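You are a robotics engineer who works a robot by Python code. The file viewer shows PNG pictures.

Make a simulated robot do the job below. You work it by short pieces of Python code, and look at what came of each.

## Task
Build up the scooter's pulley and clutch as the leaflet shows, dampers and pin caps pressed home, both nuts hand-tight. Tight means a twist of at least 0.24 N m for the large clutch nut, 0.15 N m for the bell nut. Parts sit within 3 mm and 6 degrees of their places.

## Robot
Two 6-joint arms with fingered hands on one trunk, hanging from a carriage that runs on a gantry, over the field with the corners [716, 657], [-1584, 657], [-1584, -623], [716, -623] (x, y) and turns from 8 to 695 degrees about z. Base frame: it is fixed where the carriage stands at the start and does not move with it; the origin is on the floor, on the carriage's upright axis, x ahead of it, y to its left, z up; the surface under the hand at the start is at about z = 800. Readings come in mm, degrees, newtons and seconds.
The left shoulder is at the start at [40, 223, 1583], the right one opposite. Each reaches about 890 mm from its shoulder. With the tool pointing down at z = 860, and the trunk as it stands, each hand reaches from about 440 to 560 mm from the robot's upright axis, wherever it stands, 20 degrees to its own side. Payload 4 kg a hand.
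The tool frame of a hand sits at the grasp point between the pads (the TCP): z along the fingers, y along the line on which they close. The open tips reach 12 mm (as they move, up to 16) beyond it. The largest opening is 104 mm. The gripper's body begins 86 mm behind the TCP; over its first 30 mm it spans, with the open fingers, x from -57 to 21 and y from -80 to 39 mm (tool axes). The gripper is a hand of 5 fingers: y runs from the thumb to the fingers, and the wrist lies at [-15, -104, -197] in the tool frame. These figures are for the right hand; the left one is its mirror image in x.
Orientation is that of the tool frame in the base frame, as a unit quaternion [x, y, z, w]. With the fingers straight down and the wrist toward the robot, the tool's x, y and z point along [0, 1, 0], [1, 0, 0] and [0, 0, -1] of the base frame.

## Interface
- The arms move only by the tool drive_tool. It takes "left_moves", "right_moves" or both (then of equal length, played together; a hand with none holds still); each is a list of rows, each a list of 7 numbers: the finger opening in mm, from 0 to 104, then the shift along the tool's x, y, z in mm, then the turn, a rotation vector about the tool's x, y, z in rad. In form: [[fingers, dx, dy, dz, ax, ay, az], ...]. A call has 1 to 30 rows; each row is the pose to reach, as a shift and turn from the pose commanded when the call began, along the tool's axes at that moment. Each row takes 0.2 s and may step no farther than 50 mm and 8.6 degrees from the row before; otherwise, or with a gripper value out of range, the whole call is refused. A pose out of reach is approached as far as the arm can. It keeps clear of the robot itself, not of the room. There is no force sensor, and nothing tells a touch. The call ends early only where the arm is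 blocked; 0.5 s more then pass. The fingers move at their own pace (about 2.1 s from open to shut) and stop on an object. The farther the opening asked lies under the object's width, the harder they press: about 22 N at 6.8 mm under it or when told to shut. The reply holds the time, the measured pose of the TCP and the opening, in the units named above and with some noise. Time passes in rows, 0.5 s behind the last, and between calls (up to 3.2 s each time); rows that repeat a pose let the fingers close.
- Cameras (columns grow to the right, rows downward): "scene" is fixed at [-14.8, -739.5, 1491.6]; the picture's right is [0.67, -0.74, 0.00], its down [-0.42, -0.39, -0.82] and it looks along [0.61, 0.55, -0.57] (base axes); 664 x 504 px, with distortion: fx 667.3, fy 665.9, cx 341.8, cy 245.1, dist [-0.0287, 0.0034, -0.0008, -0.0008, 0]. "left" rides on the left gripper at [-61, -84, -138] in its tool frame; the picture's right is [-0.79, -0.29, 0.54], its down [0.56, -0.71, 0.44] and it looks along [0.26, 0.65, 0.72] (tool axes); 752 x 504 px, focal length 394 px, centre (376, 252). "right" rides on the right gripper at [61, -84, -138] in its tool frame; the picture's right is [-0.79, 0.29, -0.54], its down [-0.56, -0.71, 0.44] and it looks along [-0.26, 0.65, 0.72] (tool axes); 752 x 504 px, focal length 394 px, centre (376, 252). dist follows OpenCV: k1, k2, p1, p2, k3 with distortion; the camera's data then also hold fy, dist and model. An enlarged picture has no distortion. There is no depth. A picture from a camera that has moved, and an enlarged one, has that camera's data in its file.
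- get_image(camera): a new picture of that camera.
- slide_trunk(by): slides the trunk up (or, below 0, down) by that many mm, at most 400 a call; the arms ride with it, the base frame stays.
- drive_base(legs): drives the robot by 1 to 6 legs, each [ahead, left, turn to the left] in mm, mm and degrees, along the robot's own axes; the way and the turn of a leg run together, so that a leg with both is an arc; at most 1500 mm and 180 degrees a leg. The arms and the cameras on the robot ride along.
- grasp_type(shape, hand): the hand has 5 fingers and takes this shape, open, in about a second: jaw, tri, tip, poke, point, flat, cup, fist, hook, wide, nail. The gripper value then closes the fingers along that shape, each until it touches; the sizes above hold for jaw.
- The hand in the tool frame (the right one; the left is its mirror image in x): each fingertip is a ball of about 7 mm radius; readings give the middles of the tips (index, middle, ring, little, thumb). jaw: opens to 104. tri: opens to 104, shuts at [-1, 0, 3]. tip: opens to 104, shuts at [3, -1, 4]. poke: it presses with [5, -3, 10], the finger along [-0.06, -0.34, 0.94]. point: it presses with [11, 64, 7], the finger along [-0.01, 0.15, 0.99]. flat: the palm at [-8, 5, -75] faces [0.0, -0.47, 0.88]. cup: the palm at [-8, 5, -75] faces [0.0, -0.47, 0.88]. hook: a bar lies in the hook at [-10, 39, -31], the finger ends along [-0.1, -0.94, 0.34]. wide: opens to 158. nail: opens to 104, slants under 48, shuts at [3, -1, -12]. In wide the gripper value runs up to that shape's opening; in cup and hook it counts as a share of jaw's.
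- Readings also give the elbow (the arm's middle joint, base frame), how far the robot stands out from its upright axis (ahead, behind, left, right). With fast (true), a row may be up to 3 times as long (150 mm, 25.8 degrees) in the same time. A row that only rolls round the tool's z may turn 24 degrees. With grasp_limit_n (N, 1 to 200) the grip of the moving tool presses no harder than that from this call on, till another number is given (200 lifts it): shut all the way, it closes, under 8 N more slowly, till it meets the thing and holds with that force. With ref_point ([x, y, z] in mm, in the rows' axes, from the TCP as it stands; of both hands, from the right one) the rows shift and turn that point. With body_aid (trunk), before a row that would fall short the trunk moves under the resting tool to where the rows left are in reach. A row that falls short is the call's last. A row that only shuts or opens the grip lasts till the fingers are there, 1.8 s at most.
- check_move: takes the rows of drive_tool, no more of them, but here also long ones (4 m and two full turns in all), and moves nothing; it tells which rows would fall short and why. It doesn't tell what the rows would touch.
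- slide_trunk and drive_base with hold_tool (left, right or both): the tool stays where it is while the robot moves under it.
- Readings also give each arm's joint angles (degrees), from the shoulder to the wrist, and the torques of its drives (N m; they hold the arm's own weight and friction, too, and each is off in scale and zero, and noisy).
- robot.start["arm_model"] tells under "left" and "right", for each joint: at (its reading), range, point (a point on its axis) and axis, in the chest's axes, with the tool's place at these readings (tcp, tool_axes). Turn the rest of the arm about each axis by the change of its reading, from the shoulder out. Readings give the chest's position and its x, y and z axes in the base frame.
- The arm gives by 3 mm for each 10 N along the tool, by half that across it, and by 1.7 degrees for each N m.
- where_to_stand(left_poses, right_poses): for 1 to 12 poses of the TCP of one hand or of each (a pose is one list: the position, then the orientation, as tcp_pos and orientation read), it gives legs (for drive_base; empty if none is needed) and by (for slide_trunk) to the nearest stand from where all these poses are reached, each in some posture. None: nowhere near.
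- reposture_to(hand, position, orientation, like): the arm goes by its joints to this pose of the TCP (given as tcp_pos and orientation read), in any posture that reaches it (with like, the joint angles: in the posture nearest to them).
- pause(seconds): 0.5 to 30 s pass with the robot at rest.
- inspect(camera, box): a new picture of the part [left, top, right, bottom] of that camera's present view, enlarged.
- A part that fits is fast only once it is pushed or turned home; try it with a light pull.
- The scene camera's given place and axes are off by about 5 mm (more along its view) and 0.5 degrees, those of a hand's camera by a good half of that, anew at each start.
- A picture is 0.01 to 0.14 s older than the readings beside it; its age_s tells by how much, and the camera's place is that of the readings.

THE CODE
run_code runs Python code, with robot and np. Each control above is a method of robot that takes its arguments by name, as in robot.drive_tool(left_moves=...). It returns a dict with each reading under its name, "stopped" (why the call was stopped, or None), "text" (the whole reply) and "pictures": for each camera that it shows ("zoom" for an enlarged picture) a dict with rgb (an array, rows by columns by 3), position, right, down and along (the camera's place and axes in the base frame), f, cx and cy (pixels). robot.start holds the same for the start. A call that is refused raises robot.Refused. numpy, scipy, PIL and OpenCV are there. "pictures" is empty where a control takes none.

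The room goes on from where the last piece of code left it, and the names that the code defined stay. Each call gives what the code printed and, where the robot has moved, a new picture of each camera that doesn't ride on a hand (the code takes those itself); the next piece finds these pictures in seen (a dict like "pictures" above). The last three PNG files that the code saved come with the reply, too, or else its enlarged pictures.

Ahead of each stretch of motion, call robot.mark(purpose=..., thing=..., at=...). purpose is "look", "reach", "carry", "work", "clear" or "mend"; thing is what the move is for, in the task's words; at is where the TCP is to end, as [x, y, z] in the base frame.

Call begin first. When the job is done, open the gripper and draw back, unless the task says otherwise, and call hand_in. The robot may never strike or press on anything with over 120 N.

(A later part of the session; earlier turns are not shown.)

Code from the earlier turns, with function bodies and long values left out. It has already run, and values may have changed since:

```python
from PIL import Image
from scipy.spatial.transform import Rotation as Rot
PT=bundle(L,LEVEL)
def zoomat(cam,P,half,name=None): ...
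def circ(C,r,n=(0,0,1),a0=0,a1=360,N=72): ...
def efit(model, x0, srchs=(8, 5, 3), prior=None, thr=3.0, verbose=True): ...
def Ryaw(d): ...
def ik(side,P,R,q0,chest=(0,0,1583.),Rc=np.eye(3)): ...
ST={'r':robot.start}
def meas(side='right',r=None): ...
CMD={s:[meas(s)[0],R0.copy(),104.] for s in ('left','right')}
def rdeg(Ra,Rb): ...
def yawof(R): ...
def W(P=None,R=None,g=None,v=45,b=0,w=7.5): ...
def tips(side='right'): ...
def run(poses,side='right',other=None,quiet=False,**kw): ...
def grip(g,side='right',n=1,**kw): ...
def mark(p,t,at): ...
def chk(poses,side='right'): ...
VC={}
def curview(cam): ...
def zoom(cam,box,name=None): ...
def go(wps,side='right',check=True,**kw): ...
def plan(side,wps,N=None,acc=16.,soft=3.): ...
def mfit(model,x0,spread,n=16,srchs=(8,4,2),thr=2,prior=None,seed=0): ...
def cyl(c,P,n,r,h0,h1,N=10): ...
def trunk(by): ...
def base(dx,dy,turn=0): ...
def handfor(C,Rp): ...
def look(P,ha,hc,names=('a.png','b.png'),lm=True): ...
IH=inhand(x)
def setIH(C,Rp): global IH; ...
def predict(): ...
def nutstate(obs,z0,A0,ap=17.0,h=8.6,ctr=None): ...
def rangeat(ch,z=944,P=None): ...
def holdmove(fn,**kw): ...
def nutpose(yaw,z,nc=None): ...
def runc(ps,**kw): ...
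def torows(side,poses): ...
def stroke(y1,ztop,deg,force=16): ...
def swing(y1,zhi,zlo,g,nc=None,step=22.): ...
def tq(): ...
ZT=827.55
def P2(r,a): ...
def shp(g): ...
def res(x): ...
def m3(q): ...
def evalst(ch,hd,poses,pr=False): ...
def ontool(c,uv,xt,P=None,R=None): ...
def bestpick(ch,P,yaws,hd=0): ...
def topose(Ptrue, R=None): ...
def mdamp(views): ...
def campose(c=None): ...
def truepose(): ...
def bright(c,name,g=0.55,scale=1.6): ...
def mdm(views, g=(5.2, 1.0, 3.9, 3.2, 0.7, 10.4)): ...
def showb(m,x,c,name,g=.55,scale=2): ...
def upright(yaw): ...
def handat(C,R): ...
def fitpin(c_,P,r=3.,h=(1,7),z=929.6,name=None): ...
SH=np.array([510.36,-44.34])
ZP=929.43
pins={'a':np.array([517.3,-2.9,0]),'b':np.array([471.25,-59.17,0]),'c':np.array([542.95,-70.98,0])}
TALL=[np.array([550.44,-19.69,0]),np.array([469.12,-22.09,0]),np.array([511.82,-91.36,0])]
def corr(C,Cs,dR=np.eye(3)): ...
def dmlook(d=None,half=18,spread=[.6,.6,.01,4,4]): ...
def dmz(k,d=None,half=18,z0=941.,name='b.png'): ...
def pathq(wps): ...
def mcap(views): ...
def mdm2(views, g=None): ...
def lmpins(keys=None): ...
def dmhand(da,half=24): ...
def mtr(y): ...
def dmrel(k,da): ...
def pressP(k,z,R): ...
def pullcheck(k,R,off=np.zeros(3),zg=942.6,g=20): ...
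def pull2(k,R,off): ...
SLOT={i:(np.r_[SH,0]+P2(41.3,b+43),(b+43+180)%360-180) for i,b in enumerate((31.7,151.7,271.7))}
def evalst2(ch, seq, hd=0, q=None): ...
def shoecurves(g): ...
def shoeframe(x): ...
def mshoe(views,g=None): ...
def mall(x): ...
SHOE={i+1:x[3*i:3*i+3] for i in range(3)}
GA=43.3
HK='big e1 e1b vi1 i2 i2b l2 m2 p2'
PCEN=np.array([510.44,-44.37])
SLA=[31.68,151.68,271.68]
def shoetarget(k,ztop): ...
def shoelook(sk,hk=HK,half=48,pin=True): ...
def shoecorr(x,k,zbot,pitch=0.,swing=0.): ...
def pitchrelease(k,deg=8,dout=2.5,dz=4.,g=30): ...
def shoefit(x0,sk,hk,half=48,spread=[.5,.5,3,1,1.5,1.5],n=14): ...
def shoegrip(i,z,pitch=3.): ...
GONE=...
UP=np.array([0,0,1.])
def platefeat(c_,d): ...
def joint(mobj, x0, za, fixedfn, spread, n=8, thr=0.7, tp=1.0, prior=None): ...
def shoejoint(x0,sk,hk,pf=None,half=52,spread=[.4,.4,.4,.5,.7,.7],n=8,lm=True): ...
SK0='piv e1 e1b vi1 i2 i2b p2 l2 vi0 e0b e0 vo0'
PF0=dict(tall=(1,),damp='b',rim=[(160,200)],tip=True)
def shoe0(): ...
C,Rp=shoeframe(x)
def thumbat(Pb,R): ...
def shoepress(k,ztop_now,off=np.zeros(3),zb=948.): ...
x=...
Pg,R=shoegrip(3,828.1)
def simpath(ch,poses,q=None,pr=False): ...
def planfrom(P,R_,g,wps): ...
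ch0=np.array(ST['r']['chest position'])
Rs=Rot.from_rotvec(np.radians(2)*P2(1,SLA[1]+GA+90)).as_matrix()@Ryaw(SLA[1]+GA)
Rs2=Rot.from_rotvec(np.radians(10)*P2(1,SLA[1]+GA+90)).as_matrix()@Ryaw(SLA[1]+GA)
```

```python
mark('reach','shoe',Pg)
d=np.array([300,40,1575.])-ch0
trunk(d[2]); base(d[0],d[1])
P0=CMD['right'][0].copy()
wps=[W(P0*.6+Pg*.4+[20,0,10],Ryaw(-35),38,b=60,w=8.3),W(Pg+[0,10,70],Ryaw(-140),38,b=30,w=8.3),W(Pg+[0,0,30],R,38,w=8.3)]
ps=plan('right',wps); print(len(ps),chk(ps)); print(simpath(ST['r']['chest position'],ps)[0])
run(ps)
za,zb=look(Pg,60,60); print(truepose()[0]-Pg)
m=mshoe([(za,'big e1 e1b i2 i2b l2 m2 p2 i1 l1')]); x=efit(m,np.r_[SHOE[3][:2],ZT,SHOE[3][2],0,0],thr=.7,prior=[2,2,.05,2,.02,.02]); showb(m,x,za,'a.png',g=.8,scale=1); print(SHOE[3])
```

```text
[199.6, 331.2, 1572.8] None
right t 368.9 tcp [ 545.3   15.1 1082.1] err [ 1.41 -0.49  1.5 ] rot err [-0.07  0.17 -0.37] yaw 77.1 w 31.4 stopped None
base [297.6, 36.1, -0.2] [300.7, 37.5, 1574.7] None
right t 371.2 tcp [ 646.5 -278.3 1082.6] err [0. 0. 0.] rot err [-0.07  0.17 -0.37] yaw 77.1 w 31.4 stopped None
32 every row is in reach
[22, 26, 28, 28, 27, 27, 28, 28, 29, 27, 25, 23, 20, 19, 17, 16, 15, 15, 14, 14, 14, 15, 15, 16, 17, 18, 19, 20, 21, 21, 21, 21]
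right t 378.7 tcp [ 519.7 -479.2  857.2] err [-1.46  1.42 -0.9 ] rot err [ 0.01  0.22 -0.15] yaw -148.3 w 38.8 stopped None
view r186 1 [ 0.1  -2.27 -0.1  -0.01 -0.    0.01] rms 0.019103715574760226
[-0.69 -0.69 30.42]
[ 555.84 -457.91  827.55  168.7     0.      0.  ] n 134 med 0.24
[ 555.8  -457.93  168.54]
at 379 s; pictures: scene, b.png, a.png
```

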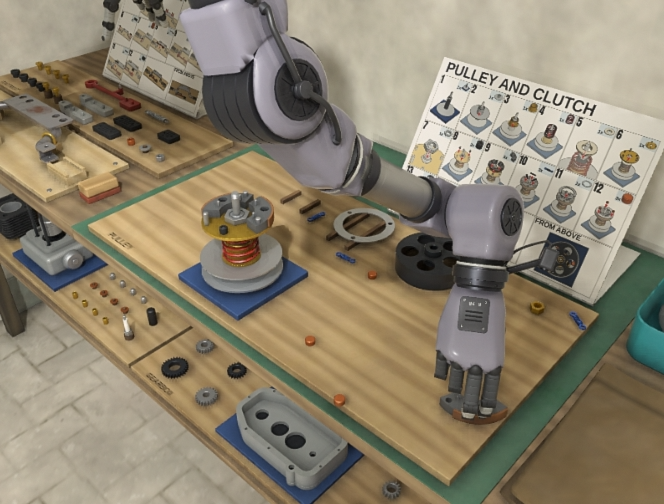

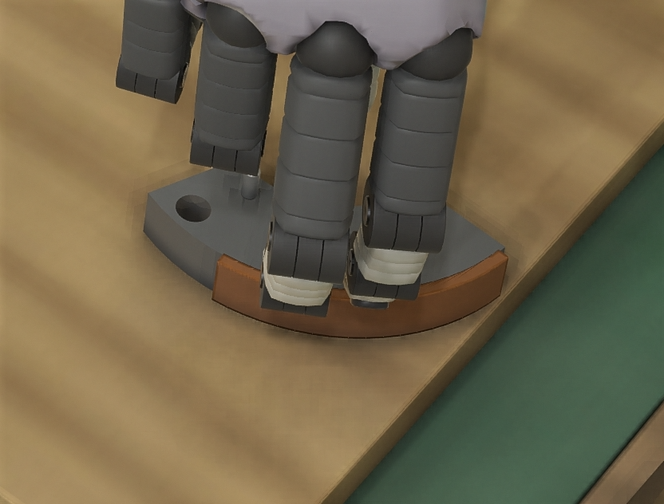

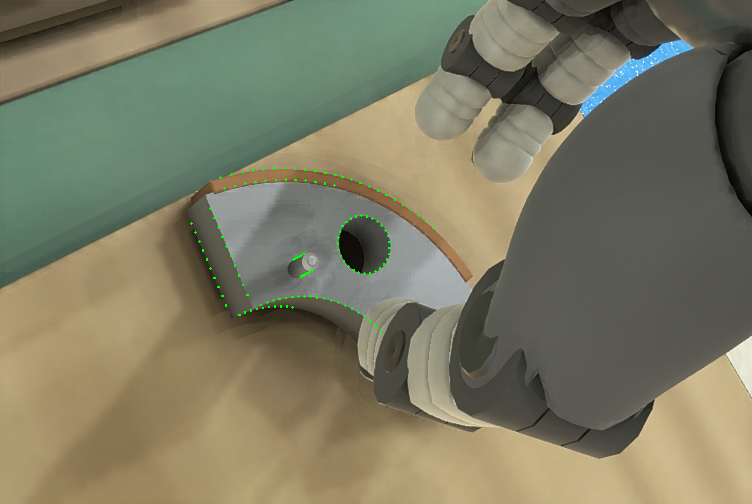

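```python
Pc=topose(Pg); go([W(Pc,R,38,v=10)])
za,zb=look(Pg,48,48); Pt,Rt=truepose(); print(Pt-Pg,campose()[0]-Pg,tips()[[0,1,4]].tolist())
if abs(Pt[2]-Pg[2])<1.5 and np.linalg.norm((Pt-Pg)[:2])<2:
    grip(0,grasp_limit_n=16); print(tips()[[0,1,4]].tolist())
    GONE|={'sh3big','sh3piv'}; mark('carry','shoe',SLOT[1][0]+[0,0,950])
    go([W(CMD['right'][0]+[0,0,19],None,0,v=7)])
    SK1='piv e0 vo0 o0 o0b l0b l2b l2'
    x=shoejoint(np.r_[SHOE[3][:2],ZT+18.5,SHOE[3][2],0,0],SK1,HK+' l1',spread=[.6,.6,1,1,1.5,1.5],n=14); print(tips()[[0,1,4]].tolist()); setIH(*shoeframe(x)); print(IH[0])
```

```text
right t 380.2 tcp [ 519.7 -479.   828.6] err [-2.15  0.94  0.92] rot err [ 0.01  0.22 -0.15] yaw -148.3 w 39.1 stopped None
view not pinned
[-0.23  2.87  0.64] [-0.23  2.87  0.64] [[8.1, 25.8, 3.9], [-9.9, 25.1, 4.2], [0.3, -27.2, 2.5]]
at 380 s; pictures: scene, a.png, b.png
```

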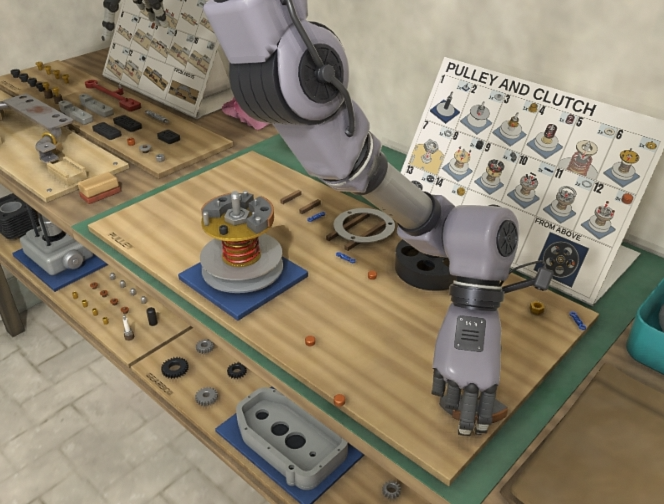

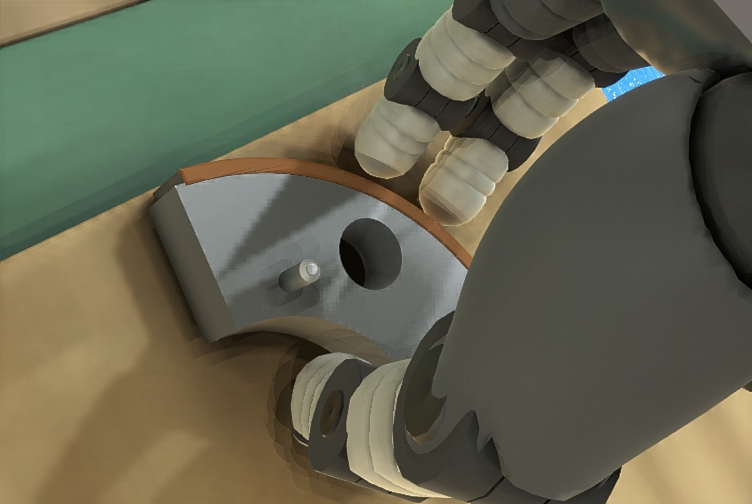

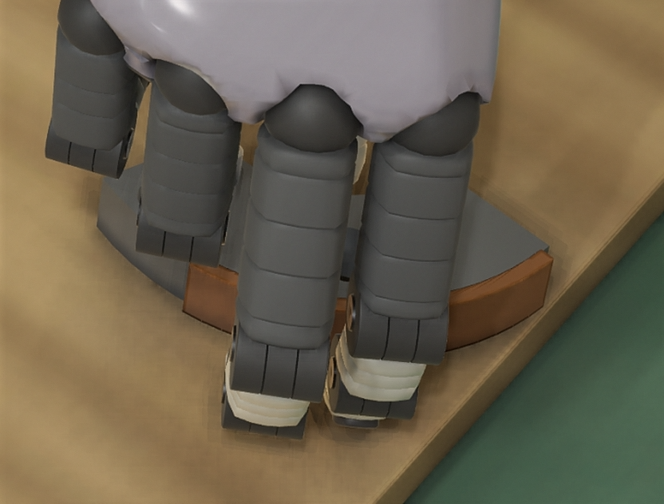

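```python
m=mshoe([(za,'big e1 e1b i2 i2b l2 m2 p2 l1')]); xs0=np.r_[SHOE[3][:2],ZT,SHOE[3][2],0,0]
y=mfit(lambda t: m(xs0-np.r_[t,0,0,0]),np.zeros(3),[1.5,1.5,1],n=20,thr=.7); VC[curview('right')]=np.r_[y,0,0,0]
Pt,Rt=truepose(); print(y,Pt-Pg)
if abs(Pt[2]-Pg[2])<1.5 and np.linalg.norm((Pt-Pg)[:2])<2:
    grip(0,grasp_limit_n=16); print(tips()[[0,1,4]].tolist())
    GONE|={'sh3big','sh3piv'}; mark('carry','shoe',SLOT[1][0]+[0,0,950])
    go([W(CMD['right'][0]+[0,0,19],None,0,v=7)])
    SK1='e0 vo0 o0b l0b l2b l2'
    x=shoejoint(np.r_[SHOE[3][:2],ZT+18.5,SHOE[3][2],0,0],SK1,HK+' l1',spread=[.6,.6,1,1,1.5,1.5],n=20); print(tips()[[0,1,4]].tolist()); setIH(*shoeframe(x)); print(IH[0])
```

```text
score 0.84 [-0.34 -2.45 -1.25]
  score 0.84 [-0.33 -2.45 -1.23]
  score 0.84 [-0.34 -2.45 -1.26]
[-0.34 -2.45 -1.25] [-0.57  0.41 -0.62]
right t 381.5 tcp [ 519.7 -478.9  828.5] err [-2.15  1.04  0.82] rot err [ 0.01  0.22 -0.15] yaw -148.3 w 24.9 stopped None
[[6.5, 17.9, 3.7], [-10.1, 17.7, 4.9], [0.3, -20.5, 3.9]]
right t 382.6 tcp [ 519.4 -478.5  846.3] err [-2.45  1.44 -0.38] rot err [ 0.01  0.22 -0.15] yaw -148.3 w 23.3 stopped None
  score 0.77 [ 555.99 -457.68  847.39  168.64   -0.29   -0.84    0.29   -1.61    0.16]
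  score 0.77 [ 556.27 -457.54  847.05  168.64   -0.26   -0.88    0.6    -1.46   -0.13]
  score 0.77 [ 556.21 -457.56  847.12  168.63   -0.3    -0.89    0.52   -1.48   -0.12]
[[6.5, 17.9, 3.7], [-10.1, 17.7, 4.9], [0.3, -20.5, 3.9]]
[ -0.37 -42.34   1.57]
at 383 s; pictures: scene, a.png, b.png
```

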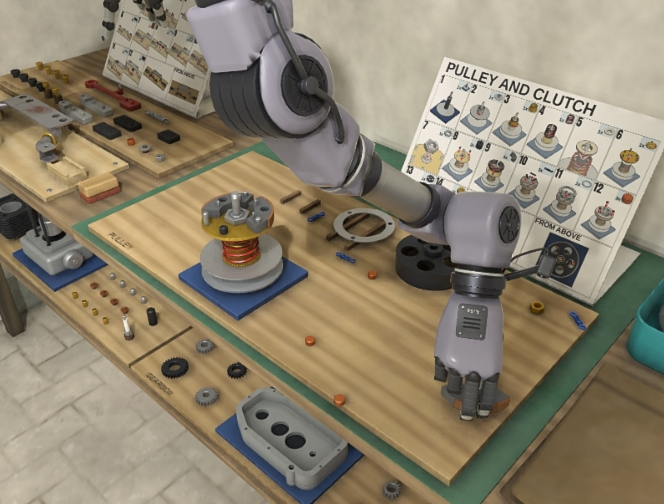

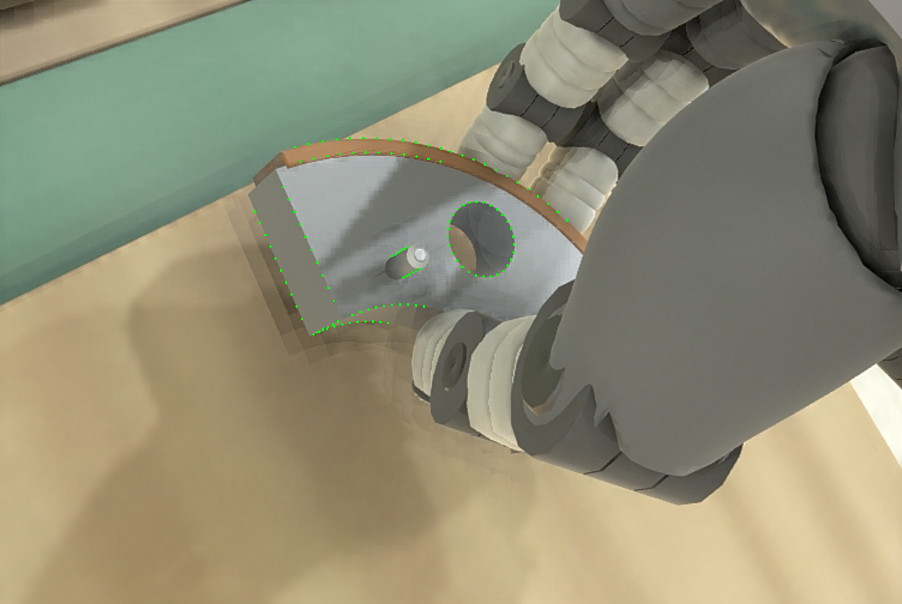

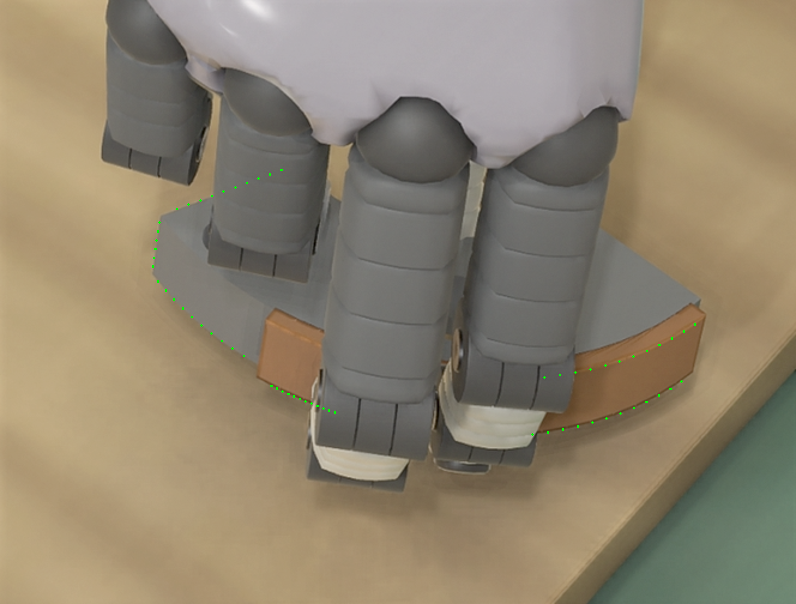

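```python
Ct,Rt_=shoetarget(1,967.5); H1,R=handfor(Ct,Rt_); print(H1,yawof(R),rdeg(R,Ryaw(yawof(R))))
ch0=np.array(ST['r']['chest position']); CH=np.array([72,348,ch0[2]]); d=CH-ch0
app=H1+[-22,-22,13]; pre=app-d; P0=CMD['right'][0].copy()
wps=[W(P0+[25,18,60],None,0,b=40),W(pre,R,0)]
ps=plan('right',wps); print(simpath(ch0,ps)[0],chk(ps))
go(wps)
base(d[0],d[1])
wps=[W(H1+[-2,-2,11],R,0,b=8,v=15),W(H1,R,0,v=6)]
ps=plan('right',wps); print(simpath(ST['r']['chest position'],ps)[0]); go(wps)
za=zoomat('right',np.r_[SH,945],70,'a.png'); zb=zoomat('scene',np.r_[SH,950]+P2(30,190),55,'b.png'); print(predict())
```

```text
[469.64 -55.61 967.5 ] -165.1232172367643 [ 0.21 -2.15 -0.01]
[20, 21, 21, 16, 11, 8, 6, 5, 5, 5] every row is in reach
right t 385.0 tcp [ 676.4 -388.6  980.4] err [-0.14 -0.19 -0.1 ] rot err [ 0.14  0.15 -0.24] yaw -165.4 w 23.3 stopped None
base [75.7, 343.8, -0.1] [73.0, 345.8, 1573.8] None
right t 387.7 tcp [450.1 -77.8 979.6] err [0. 0. 0.] rot err [ 0.21  0.24 -0.  ] yaw -165.1 w 22.7 stopped None
[5, 6, 6, 7, 8, 9]
right t 389.3 tcp [468.3 -54.8 967. ] err [-1.34  0.81 -0.5 ] rot err [ 0.21  0.24 -0.  ] yaw -165.1 w 21.9 stopped None
(array([510.29, -43.23, 967.6 ]), np.float64(151.75901369703024), np.float64(0.12375968364522626), np.float64(-0.3828770779369409))
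at 389 s; pictures: scene, a.png, b.png
```

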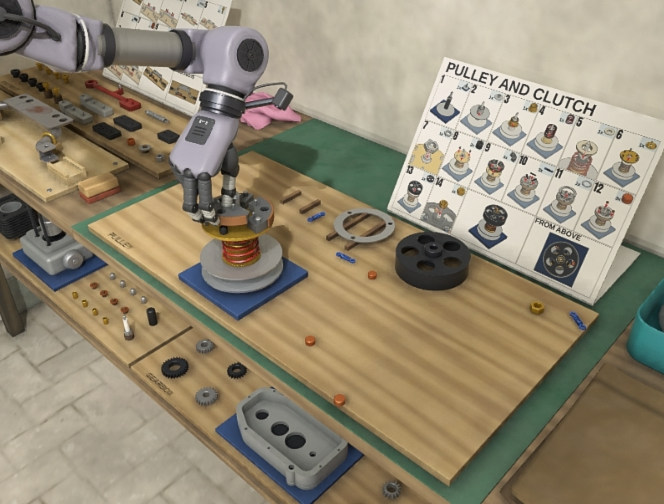

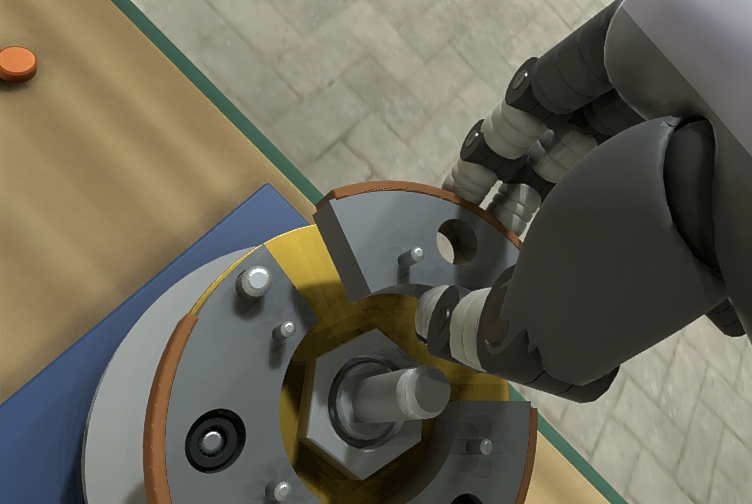

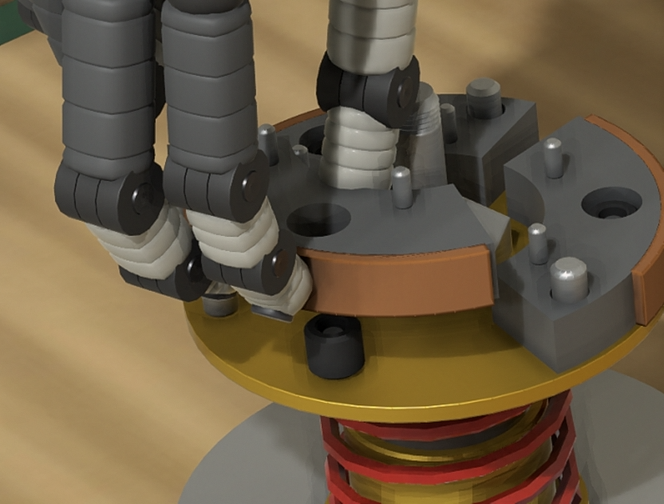

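```python
def platefeat(c_,d):
    o=[]
    for k in d.get('tall',()): o+=cyl(c_,TALL[k]+[0,0,ZP],UP,4,d.get('h0',3),18.5,N=8)
    for k in d.get('damp',''): o+=cyl(c_,pins[k]+[0,0,ZP],UP,6.2,2,9.5,N=6)
    for k in d.get('damp','')+d.get('bore',''): o+=[(c_,circ(pins[k]+[0,0,ZP+10.4],3.25,N=16))]
    for a0,a1 in d.get('rim',()): o.append((c_,circ(np.r_[PCEN,ZP],55,a0=a0,a1=a1,N=max(8,int((a1-a0)/3)))))
    if d.get('tip'): o.append((c_,circ(PT['tip'],4.86,N=24))); o+=cyl(c_,np.r_[SH,941.],UP,6,3,26,N=8)
    for k,keys in d.get('shoes',{}).items(): o+=mshoe([(c_,keys)])(SEAT[k])
    return o
SEAT={2:np.array([510.2,-44.7,943.44,-87.9,0,0]),0:np.array([510.48,-44.54,943.45,31.83,0,0])}
zs=zoomat('scene',np.r_[SH,943]+P2(35,315),40)
m=mshoe([(zs,'big e0 e0b vi0 vo0 o0 o0b l0b l1b i2 e1 p1 p2 l2')]); SEAT[2]=efit(m,SEAT[2],srchs=(5,3,2),thr=.7,prior=[1,1,.01,1,.01,.01]); showb(m,SEAT[2],zs,'c.png',g=.7,scale=1.2)
SK1='big p2 l2 l2b e1 i2 vo1'; PF1=dict(tall=(2,),h0=15,bore='c',rim=[(238,268)],tip=True,shoes={2:'big p1 p2 m1 i0 i1'})
x=shoejoint(shoe0(),SK1,HK+' l1',PF1,spread=[.8,.8,.8,.5,.5,.5],n=14); setIH(*shoeframe(x)); print(IH[0])
Pn,Rn=shoecorr(x,1,950.9,0,0)
```

```text
[510.05 -44.95 943.44 -88.     0.     0.  ] n 166 med 0.22
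  score 0.65 [510.02 -44.19 967.07 152.77   0.49   0.57  -0.64  -2.06   0.23]
  score 0.64 [510.02 -44.17 967.05 152.78   0.5    0.58  -0.61  -2.05   0.28]
  score 0.64 [510.03 -44.14 967.04 152.8    0.5    0.56  -0.58  -2.04   0.27]
[ -1.34 -42.95   2.36]
pivot off [-1.01 -0.73  2.31] big off [-0.35 -0.73]
at 389 s; pictures: a.png, b.png, c.png
```

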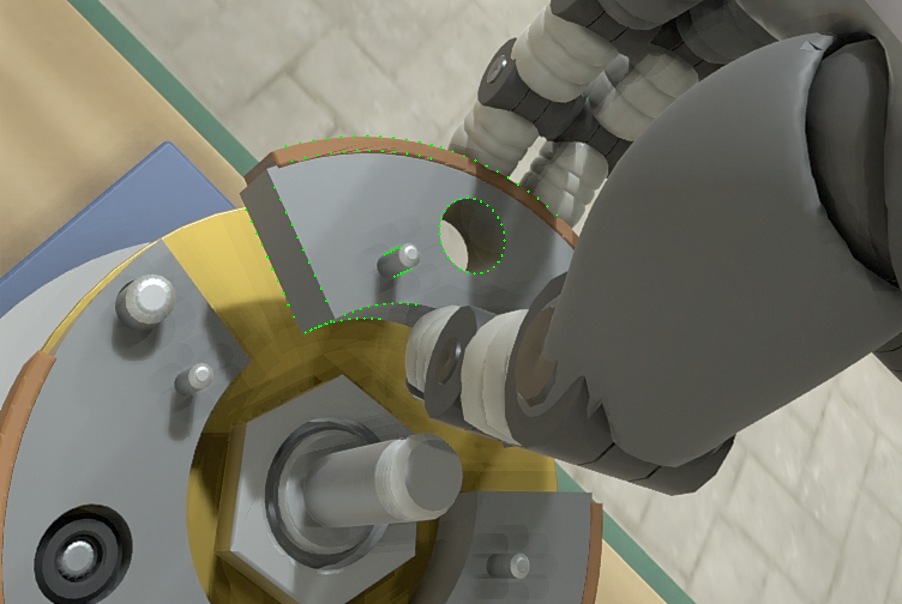

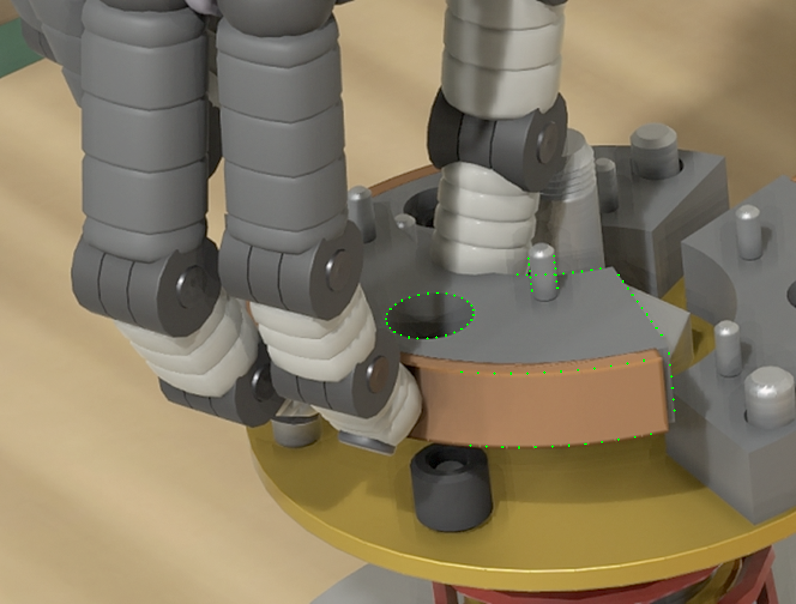

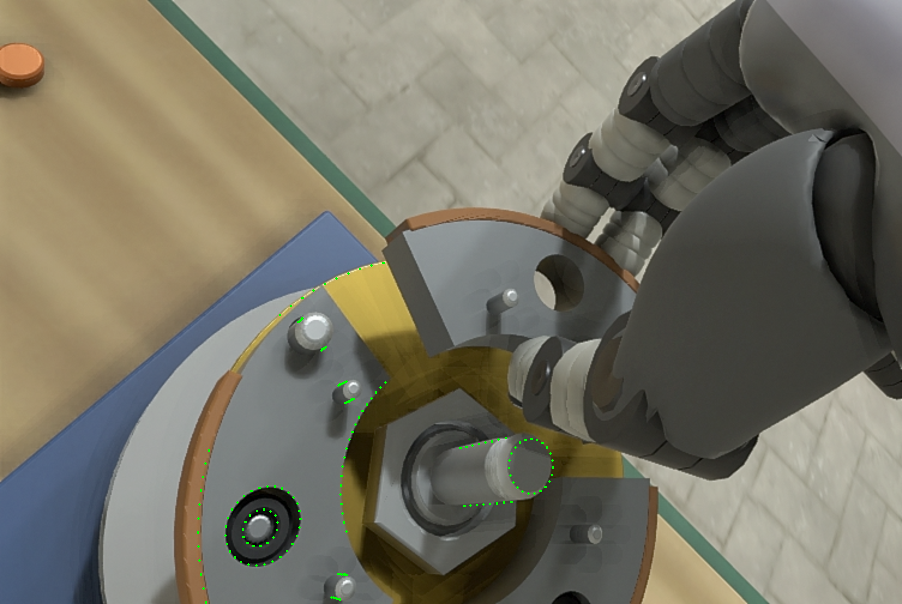

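```python
go([W(Pn,Rn,0,v=2,w=1)])
x=shoejoint(shoe0(),SK1,HK+' l1',PF1,spread=[.8,.8,.8,.5,.5,.5],n=14); setIH(*shoeframe(x))
Pn,Rn=shoecorr(x,1,950.7,0,-.6)
C,Rp=shoeframe(x); e=(C+Rp@(P2(47,0)+[0,0,-14]))[:2]-TALL[1][:2]
if np.linalg.norm(e)<1.3:
    inw=-P2(1,SLA[1]+49)
    go([W(Pn,Rn,0,v=2,w=1),W(Pn-[0,0,6],Rn,0,v=2.5,b=2),W(Pn+inw*1.2-[0,0,13.0],Rn,0,v=2.5)])
    x=shoejoint(shoe0(),SK1,HK+' l1',PF1,spread=[.8,.8,.8,.7,1,1],n=14); setIH(*shoeframe(x)); _=shoecorr(x,1,938.8,0,0); print(tips()[[0,1,4]].tolist())
    C,Rp=shoeframe(x); print('bottom at damper',(C+Rp@(P2(42,49)+[0,0,-14])))
```

```text
right t 390.3 tcp [469.7 -54.9 964.8] err [-0.22  0.14 -0.08] rot err [0.15 0.07 0.29] yaw -165.9 w 21.0 stopped None
view r193 1 [-1.55 -0.57  0.09  0.   -0.    0.  ] rms 0.019628681920996868
  score 0.66 [510.43 -44.7  964.88 151.96  -0.36  -1.29   0.32  -0.81   0.81]
  score 0.66 [510.43 -44.69 964.87 151.97  -0.34  -1.31   0.32  -0.8    0.83]
  score 0.65 [510.43 -44.69 964.87 151.98  -0.35  -1.3    0.33  -0.8    0.84]
pivot off [-0.08 -0.21  0.42] big off [ 0.05 -0.23]
right t 392.2 tcp [468.5 -55.7 953. ] err [-2.89 -1.59  0.8 ] rot err [ 0.42  0.08 -0.05] yaw -165.9 w 20.2 stopped None
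view r194 1 [-1.6  -0.48  0.13  0.   -0.01  0.  ] rms 0.019272194569658445
  score 0.55 [510.43 -44.14 952.79 150.76  -0.72  -1.03   0.16  -0.51   0.49]
  score 0.55 [510.44 -44.14 952.78 150.75  -0.72  -1.02   0.16  -0.5    0.47]
  score 0.55 [510.5  -44.12 952.74 150.68  -0.73  -0.99   0.15  -0.48   0.33]
pivot off [ 0.47  1.17 -0.11] big off [-0.17  1.1 ]
[[6.1, 18.3, 4.0], [-10.1, 15.3, 3.7], [0.2, -21.0, 3.4]]
bottom at damper [471.08 -58.07 938.04]
at 392 s; pictures: scene, a.png, b.png, c.png
```

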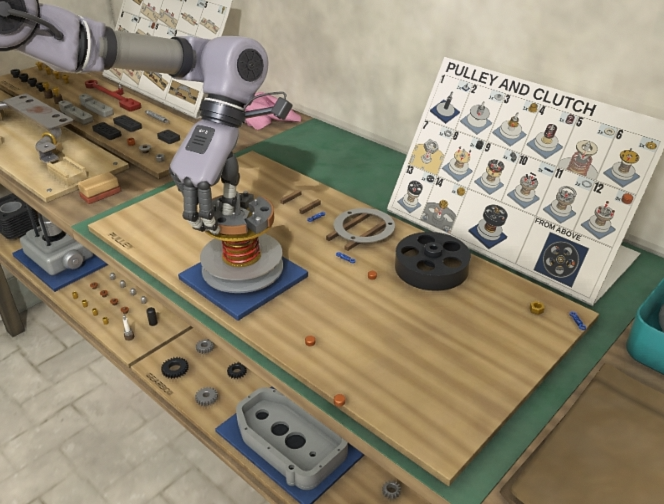

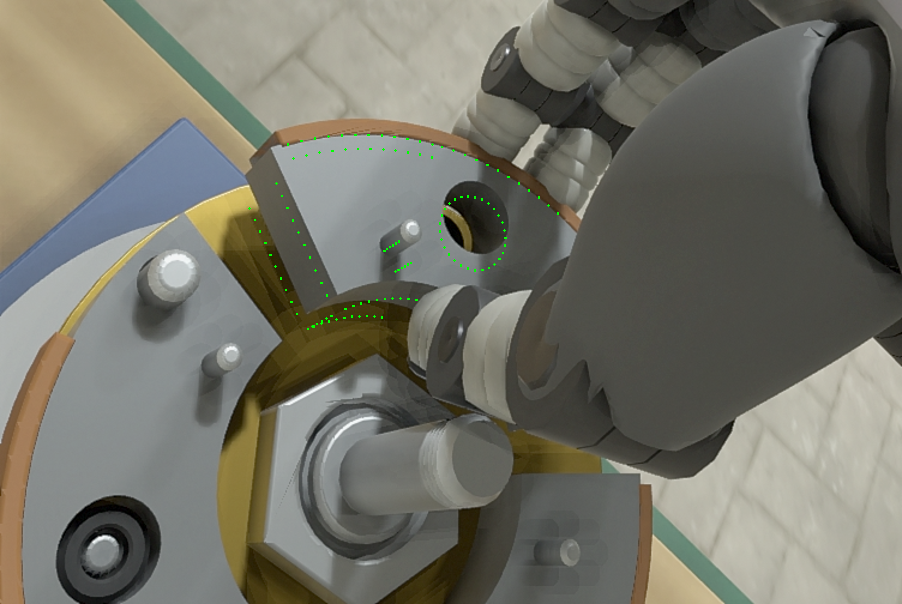

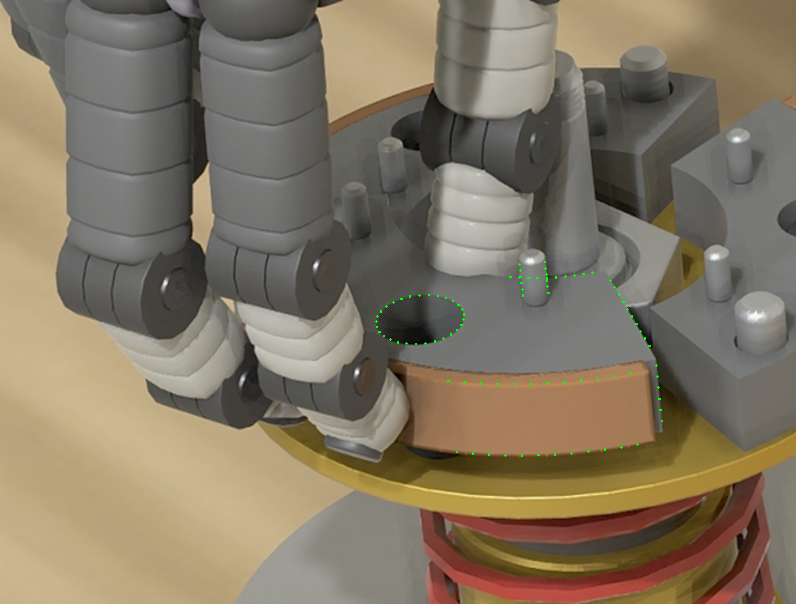

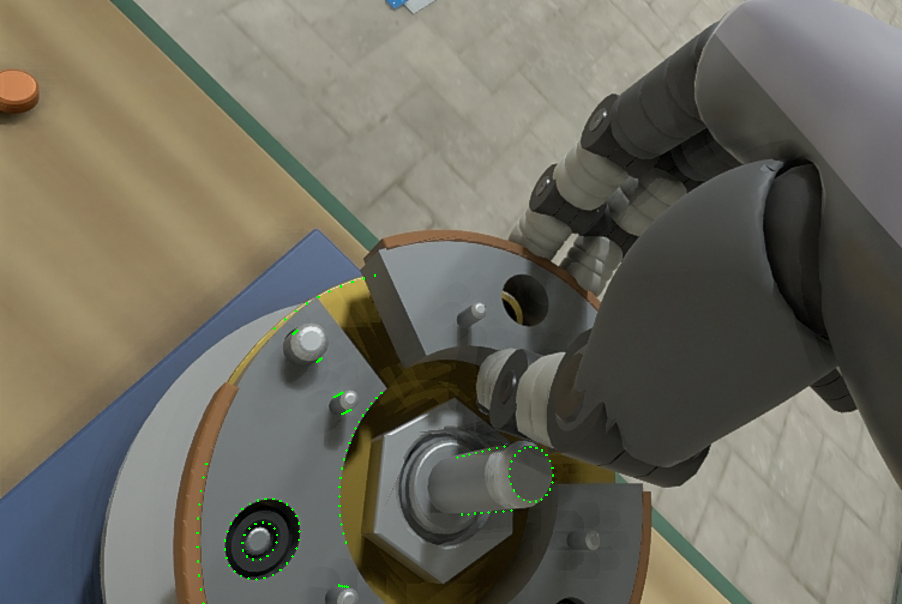

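```python
x=shoejoint(np.r_[508.6,-46.5,954.5,150,-.7,-1],SK1,HK+' l1',PF1,spread=[1,1,1,1.5,1,1],n=30); setIH(*shoeframe(x)); _=shoecorr(x,1,938.8,0,0)
C,Rp=shoeframe(x); print('bottom at damper',(C+Rp@(P2(42,49)+[0,0,-14])),IH[0],truepose()[0],CMD['right'][0],tq(),ST['r']['right_joint angles'])
```

```text
view r194 1 [-1.61 -0.48  0.13  0.   -0.01  0.  ] rms 0.019266473886654163
  score 0.66 [508.93 -46.13 954.56 150.6   -0.97  -1.03   0.14  -0.45   0.11]
  score 0.65 [508.91 -46.15 954.56 150.6   -0.95  -1.03   0.15  -0.48   0.2 ]
  score 0.65 [508.92 -46.13 954.54 150.61  -0.93  -1.02   0.15  -0.46   0.15]
pivot off [-0.9  -0.71  1.48] big off [-1.64 -0.78]
bottom at damper [469.61 -59.95 939.64] [  0.18 -42.34   0.95] [467.82 -56.29 953.93] [471.39 -54.11 952.2 ] [15.41, 2.06, 1.88, 7.72, -0.55, 0.84, -0.03] [24.3, 7.7, 0.0, 45.5, -4.4, -103.0, 161.5]
at 392 s; pictures: a.png, b.png, c.png
```

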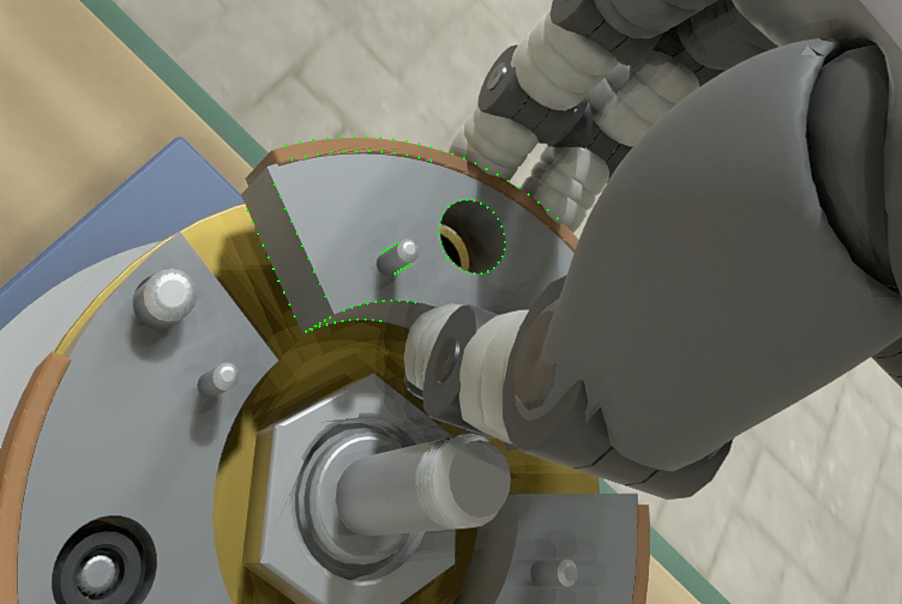

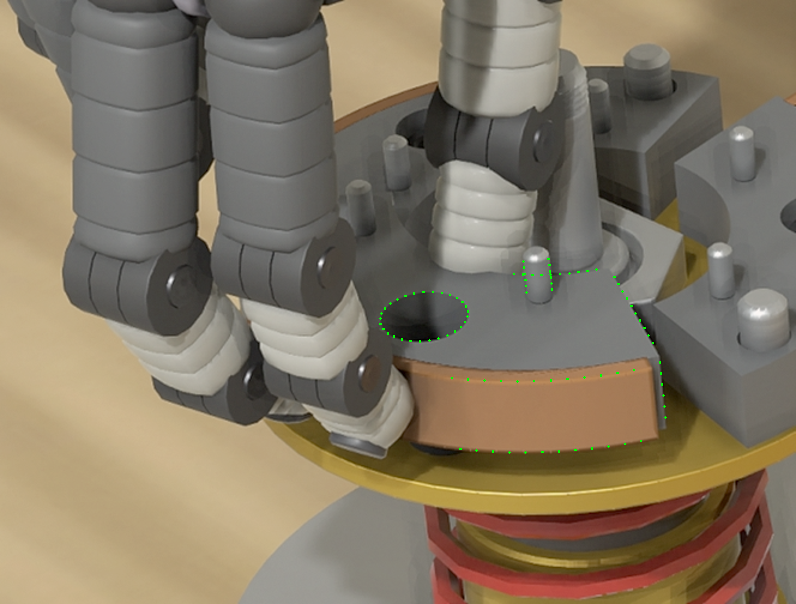

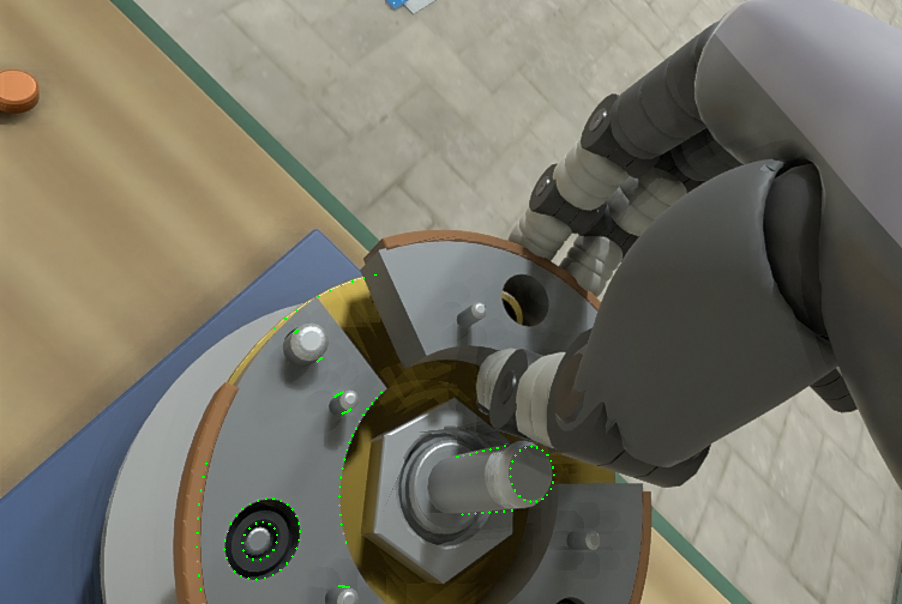

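```python
P0,R_,_=CMD['right']; P0=P0.copy(); inw=-P2(1,SLA[1]+49)
go([W(P0+inw*.7+[0,0,-2.2],R_,0,v=1.5)])
e=meas()[0]-CMD['right'][0]; eo=-e@inw; print(eo,e[2])
mark('clear','shoe',CMD['right'][0]+[0,0,4])
runc(pitchrelease(1,dout=eo+.6,dz=max(e[2]-.5,1)))
x=shoejoint(np.r_[510,-44.5,948,151.7,1,-5],SK1,HK+' l1',PF1,spread=[.8,.8,2.5,1,2,2],n=30); _=shoecorr(x,1,929.4,0,0); print(tips()[[0,1,4]].tolist())
C,Rp=shoeframe(x); print('bottom at damper',(C+Rp@(P2(42,49)+[0,0,-14])))
```

```text
right t 392.8 tcp [468.7 -54.8 951.6] err [-3.34 -0.94  1.6 ] rot err [ 0.3  -0.26 -0.14] yaw -166.0 w 20.1 stopped None
3.4593304310228743 1.6049142491262955
right t 393.9 tcp [467.3 -55.1 949.1] err [-0.71 -0.16  0.82] rot err [ 0.05  0.09 -0.09] yaw -166.0 w 30.9 stopped None
view r196 1 [-0.67 -0.39 -0.03  0.   -0.01 -0.  ] rms 0.014071364848978328
  score 0.68 [510.12 -45.6  947.41 151.34   0.79  -4.13   0.2   -0.37  -0.38]
  score 0.68 [510.12 -45.63 947.44 151.32   0.8   -4.19   0.2   -0.4   -0.32]
  score 0.67 [510.19 -45.75 947.88 151.17   0.32  -5.07   0.21  -0.36  -0.56]
pivot off [-0.42 -0.04  6.24] big off [-0.7 -0. ]
[[7.4, 22.5, 3.9], [-9.9, 21.9, 4.1], [0.1, -24.7, 3.7]]
bottom at damper [470.55 -59.17 932.94]
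at 394 s; pictures: scene, a.png, b.png, c.png
```

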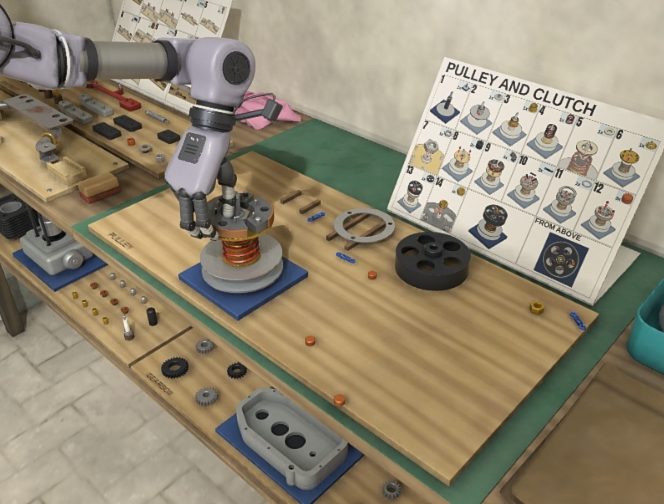

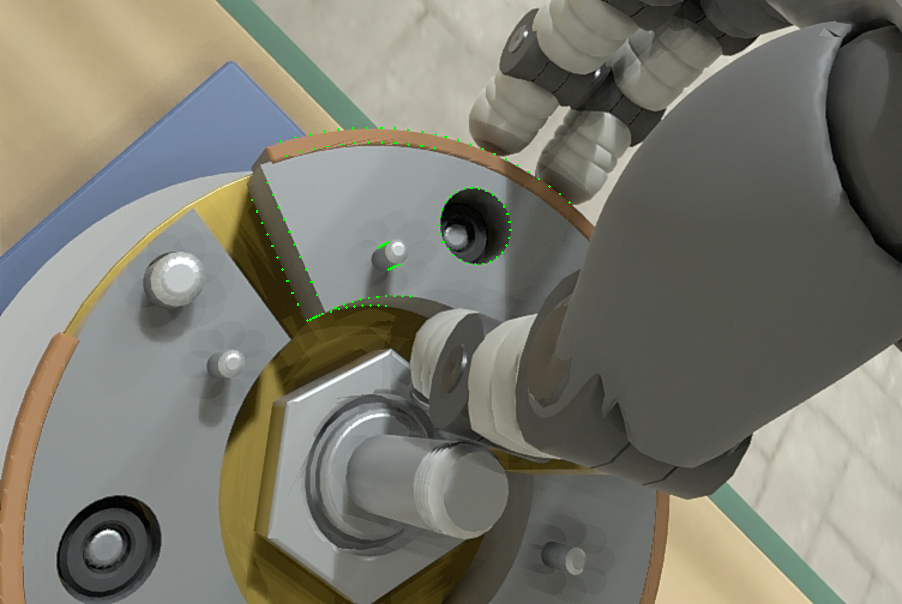

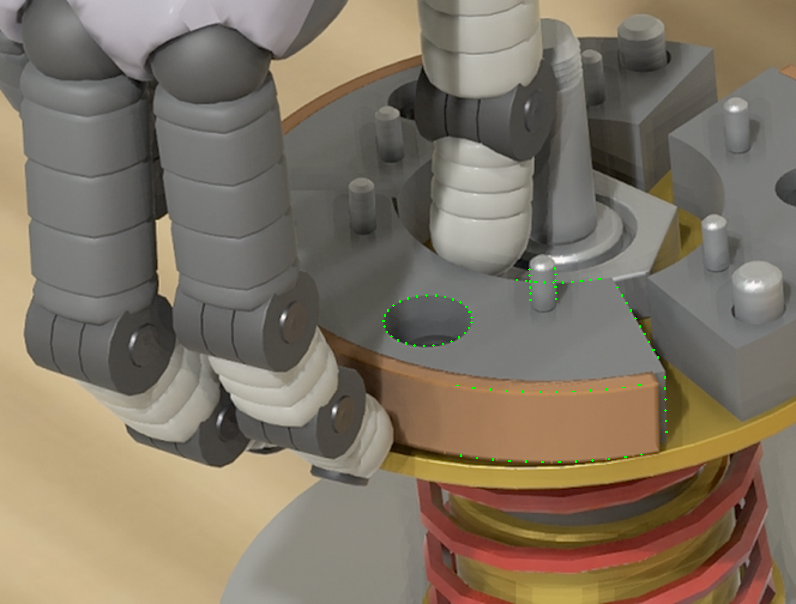

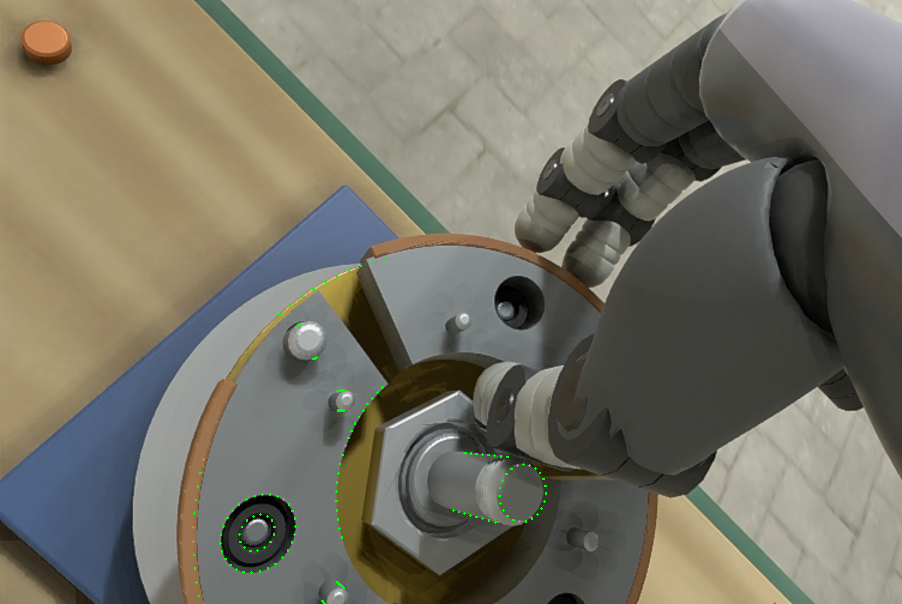

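```python
shoepress(1,949,off=np.array([1.,1.,0]),zb=948.5)
x=shoejoint(np.r_[510.4,-44.4,943.5,151.7,0,0],SK1,HK+' l1',None,spread=[.4,.4,.6,.5,.5,.5],n=10); _=shoecorr(x,1,929.4,0,0); print(tips()[[0,1,4]].tolist()); SEAT[1]=x.copy()
```

```text
right t 396.2 tcp [442.7 -41.3 951. ] err [ 0.82 -0.15  3.72] rot err [ 0.08 -0.24 -0.  ] yaw -165.9 w 29.2 stopped None
view r197 1 [-0.77 -2.03 -0.23  0.01 -0.   -0.01] rms 0.021885320234957043
  score 0.78 [509.93 -44.63 944.04 152.23  -0.33  -0.61  -0.08  -0.75   0.18]
  score 0.78 [510.06 -44.47 943.91 152.22  -0.34  -0.62   0.04  -0.58   0.04]
  score 0.77 [510.   -44.55 943.97 152.22  -0.34  -0.61  -0.01  -0.66   0.13]
pivot off [-0.69 -0.49  0.63] big off [-0.38 -0.52]
[[7.4, 22.5, 3.9], [-10.6, 23.3, 4.1], [-0.8, -22.3, 3.6]]
at 396 s; pictures: scene, a.png, b.png
```

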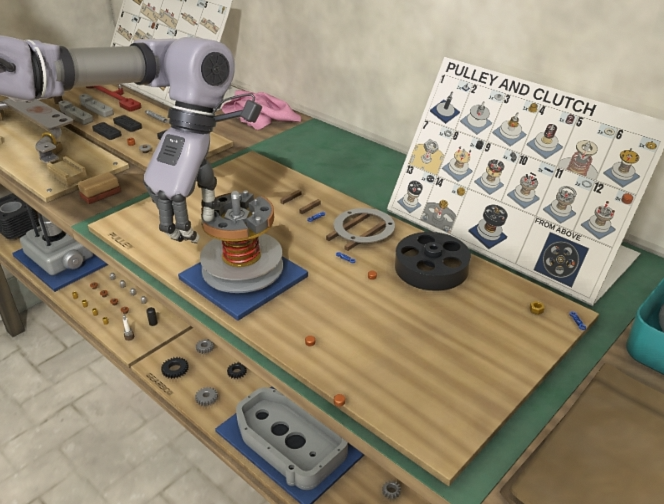

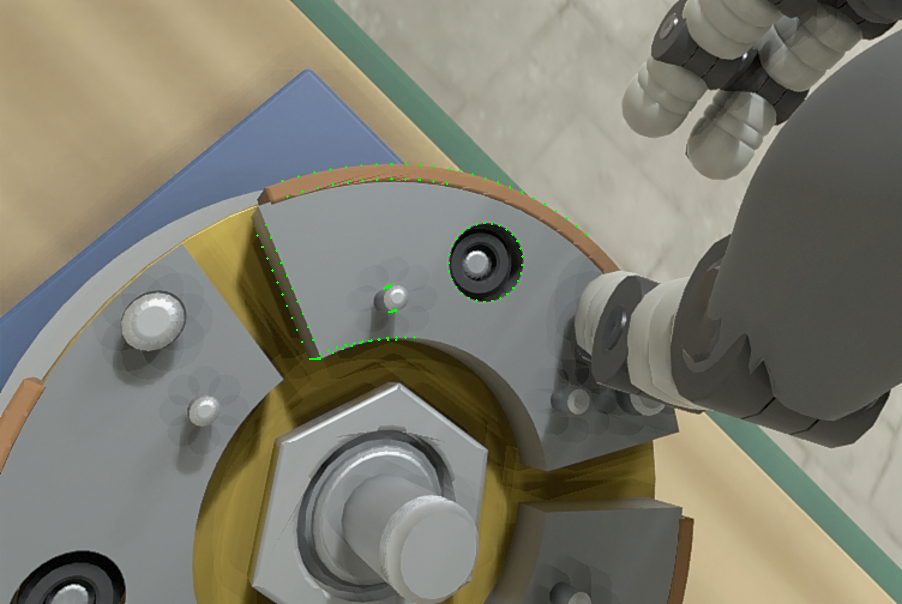

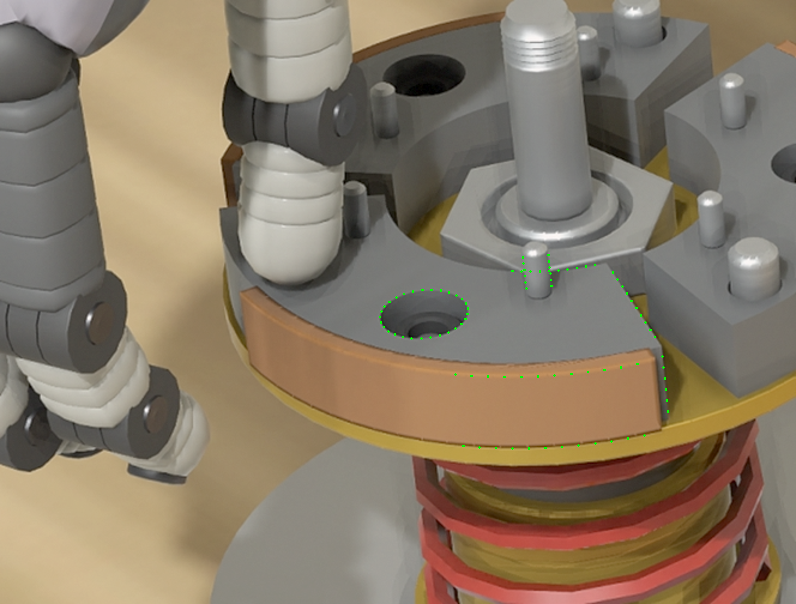

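```python
SPM={i:(PT['sp%da'%i]+PT['sp%db'%i])/2 for i in (1,2,3)}
ims=[]; SZ={}
for i in (1,2,3):
    SZ[i]=zoomat('scene',SPM[i],22); ims.append(Image.fromarray(SZ[i]['rgb']).crop((132,120,532,400)).resize((800,560),Image.BICUBIC))
z=zoom('scene',[512,168,552,198]); ims.append(Image.fromarray(z['rgb']).resize((740,560),Image.BICUBIC))
S_=Image.new('RGB',(1600,1120))
for i,im in enumerate(ims): S_.paste(im,(800*(i%2),560*(i//2)))
S_.save('a.png')
for i in (1,2,3): d=PT['sp%db'%i]-PT['sp%da'%i]; print(i,SPM[i],np.degrees(np.arctan2(d[1],d[0])),np.linalg.norm(d))
```

```text
1 [719.11  -7.47 818.49] -6.869682863517795 30.083267262584048
2 [ 660.89 -132.69  818.51] -85.84698162348195 30.001309072671372
3 [ 777.95 -498.15  818.51] -126.347378555134 30.073448096129955
at 396 s; pictures: a.png
```

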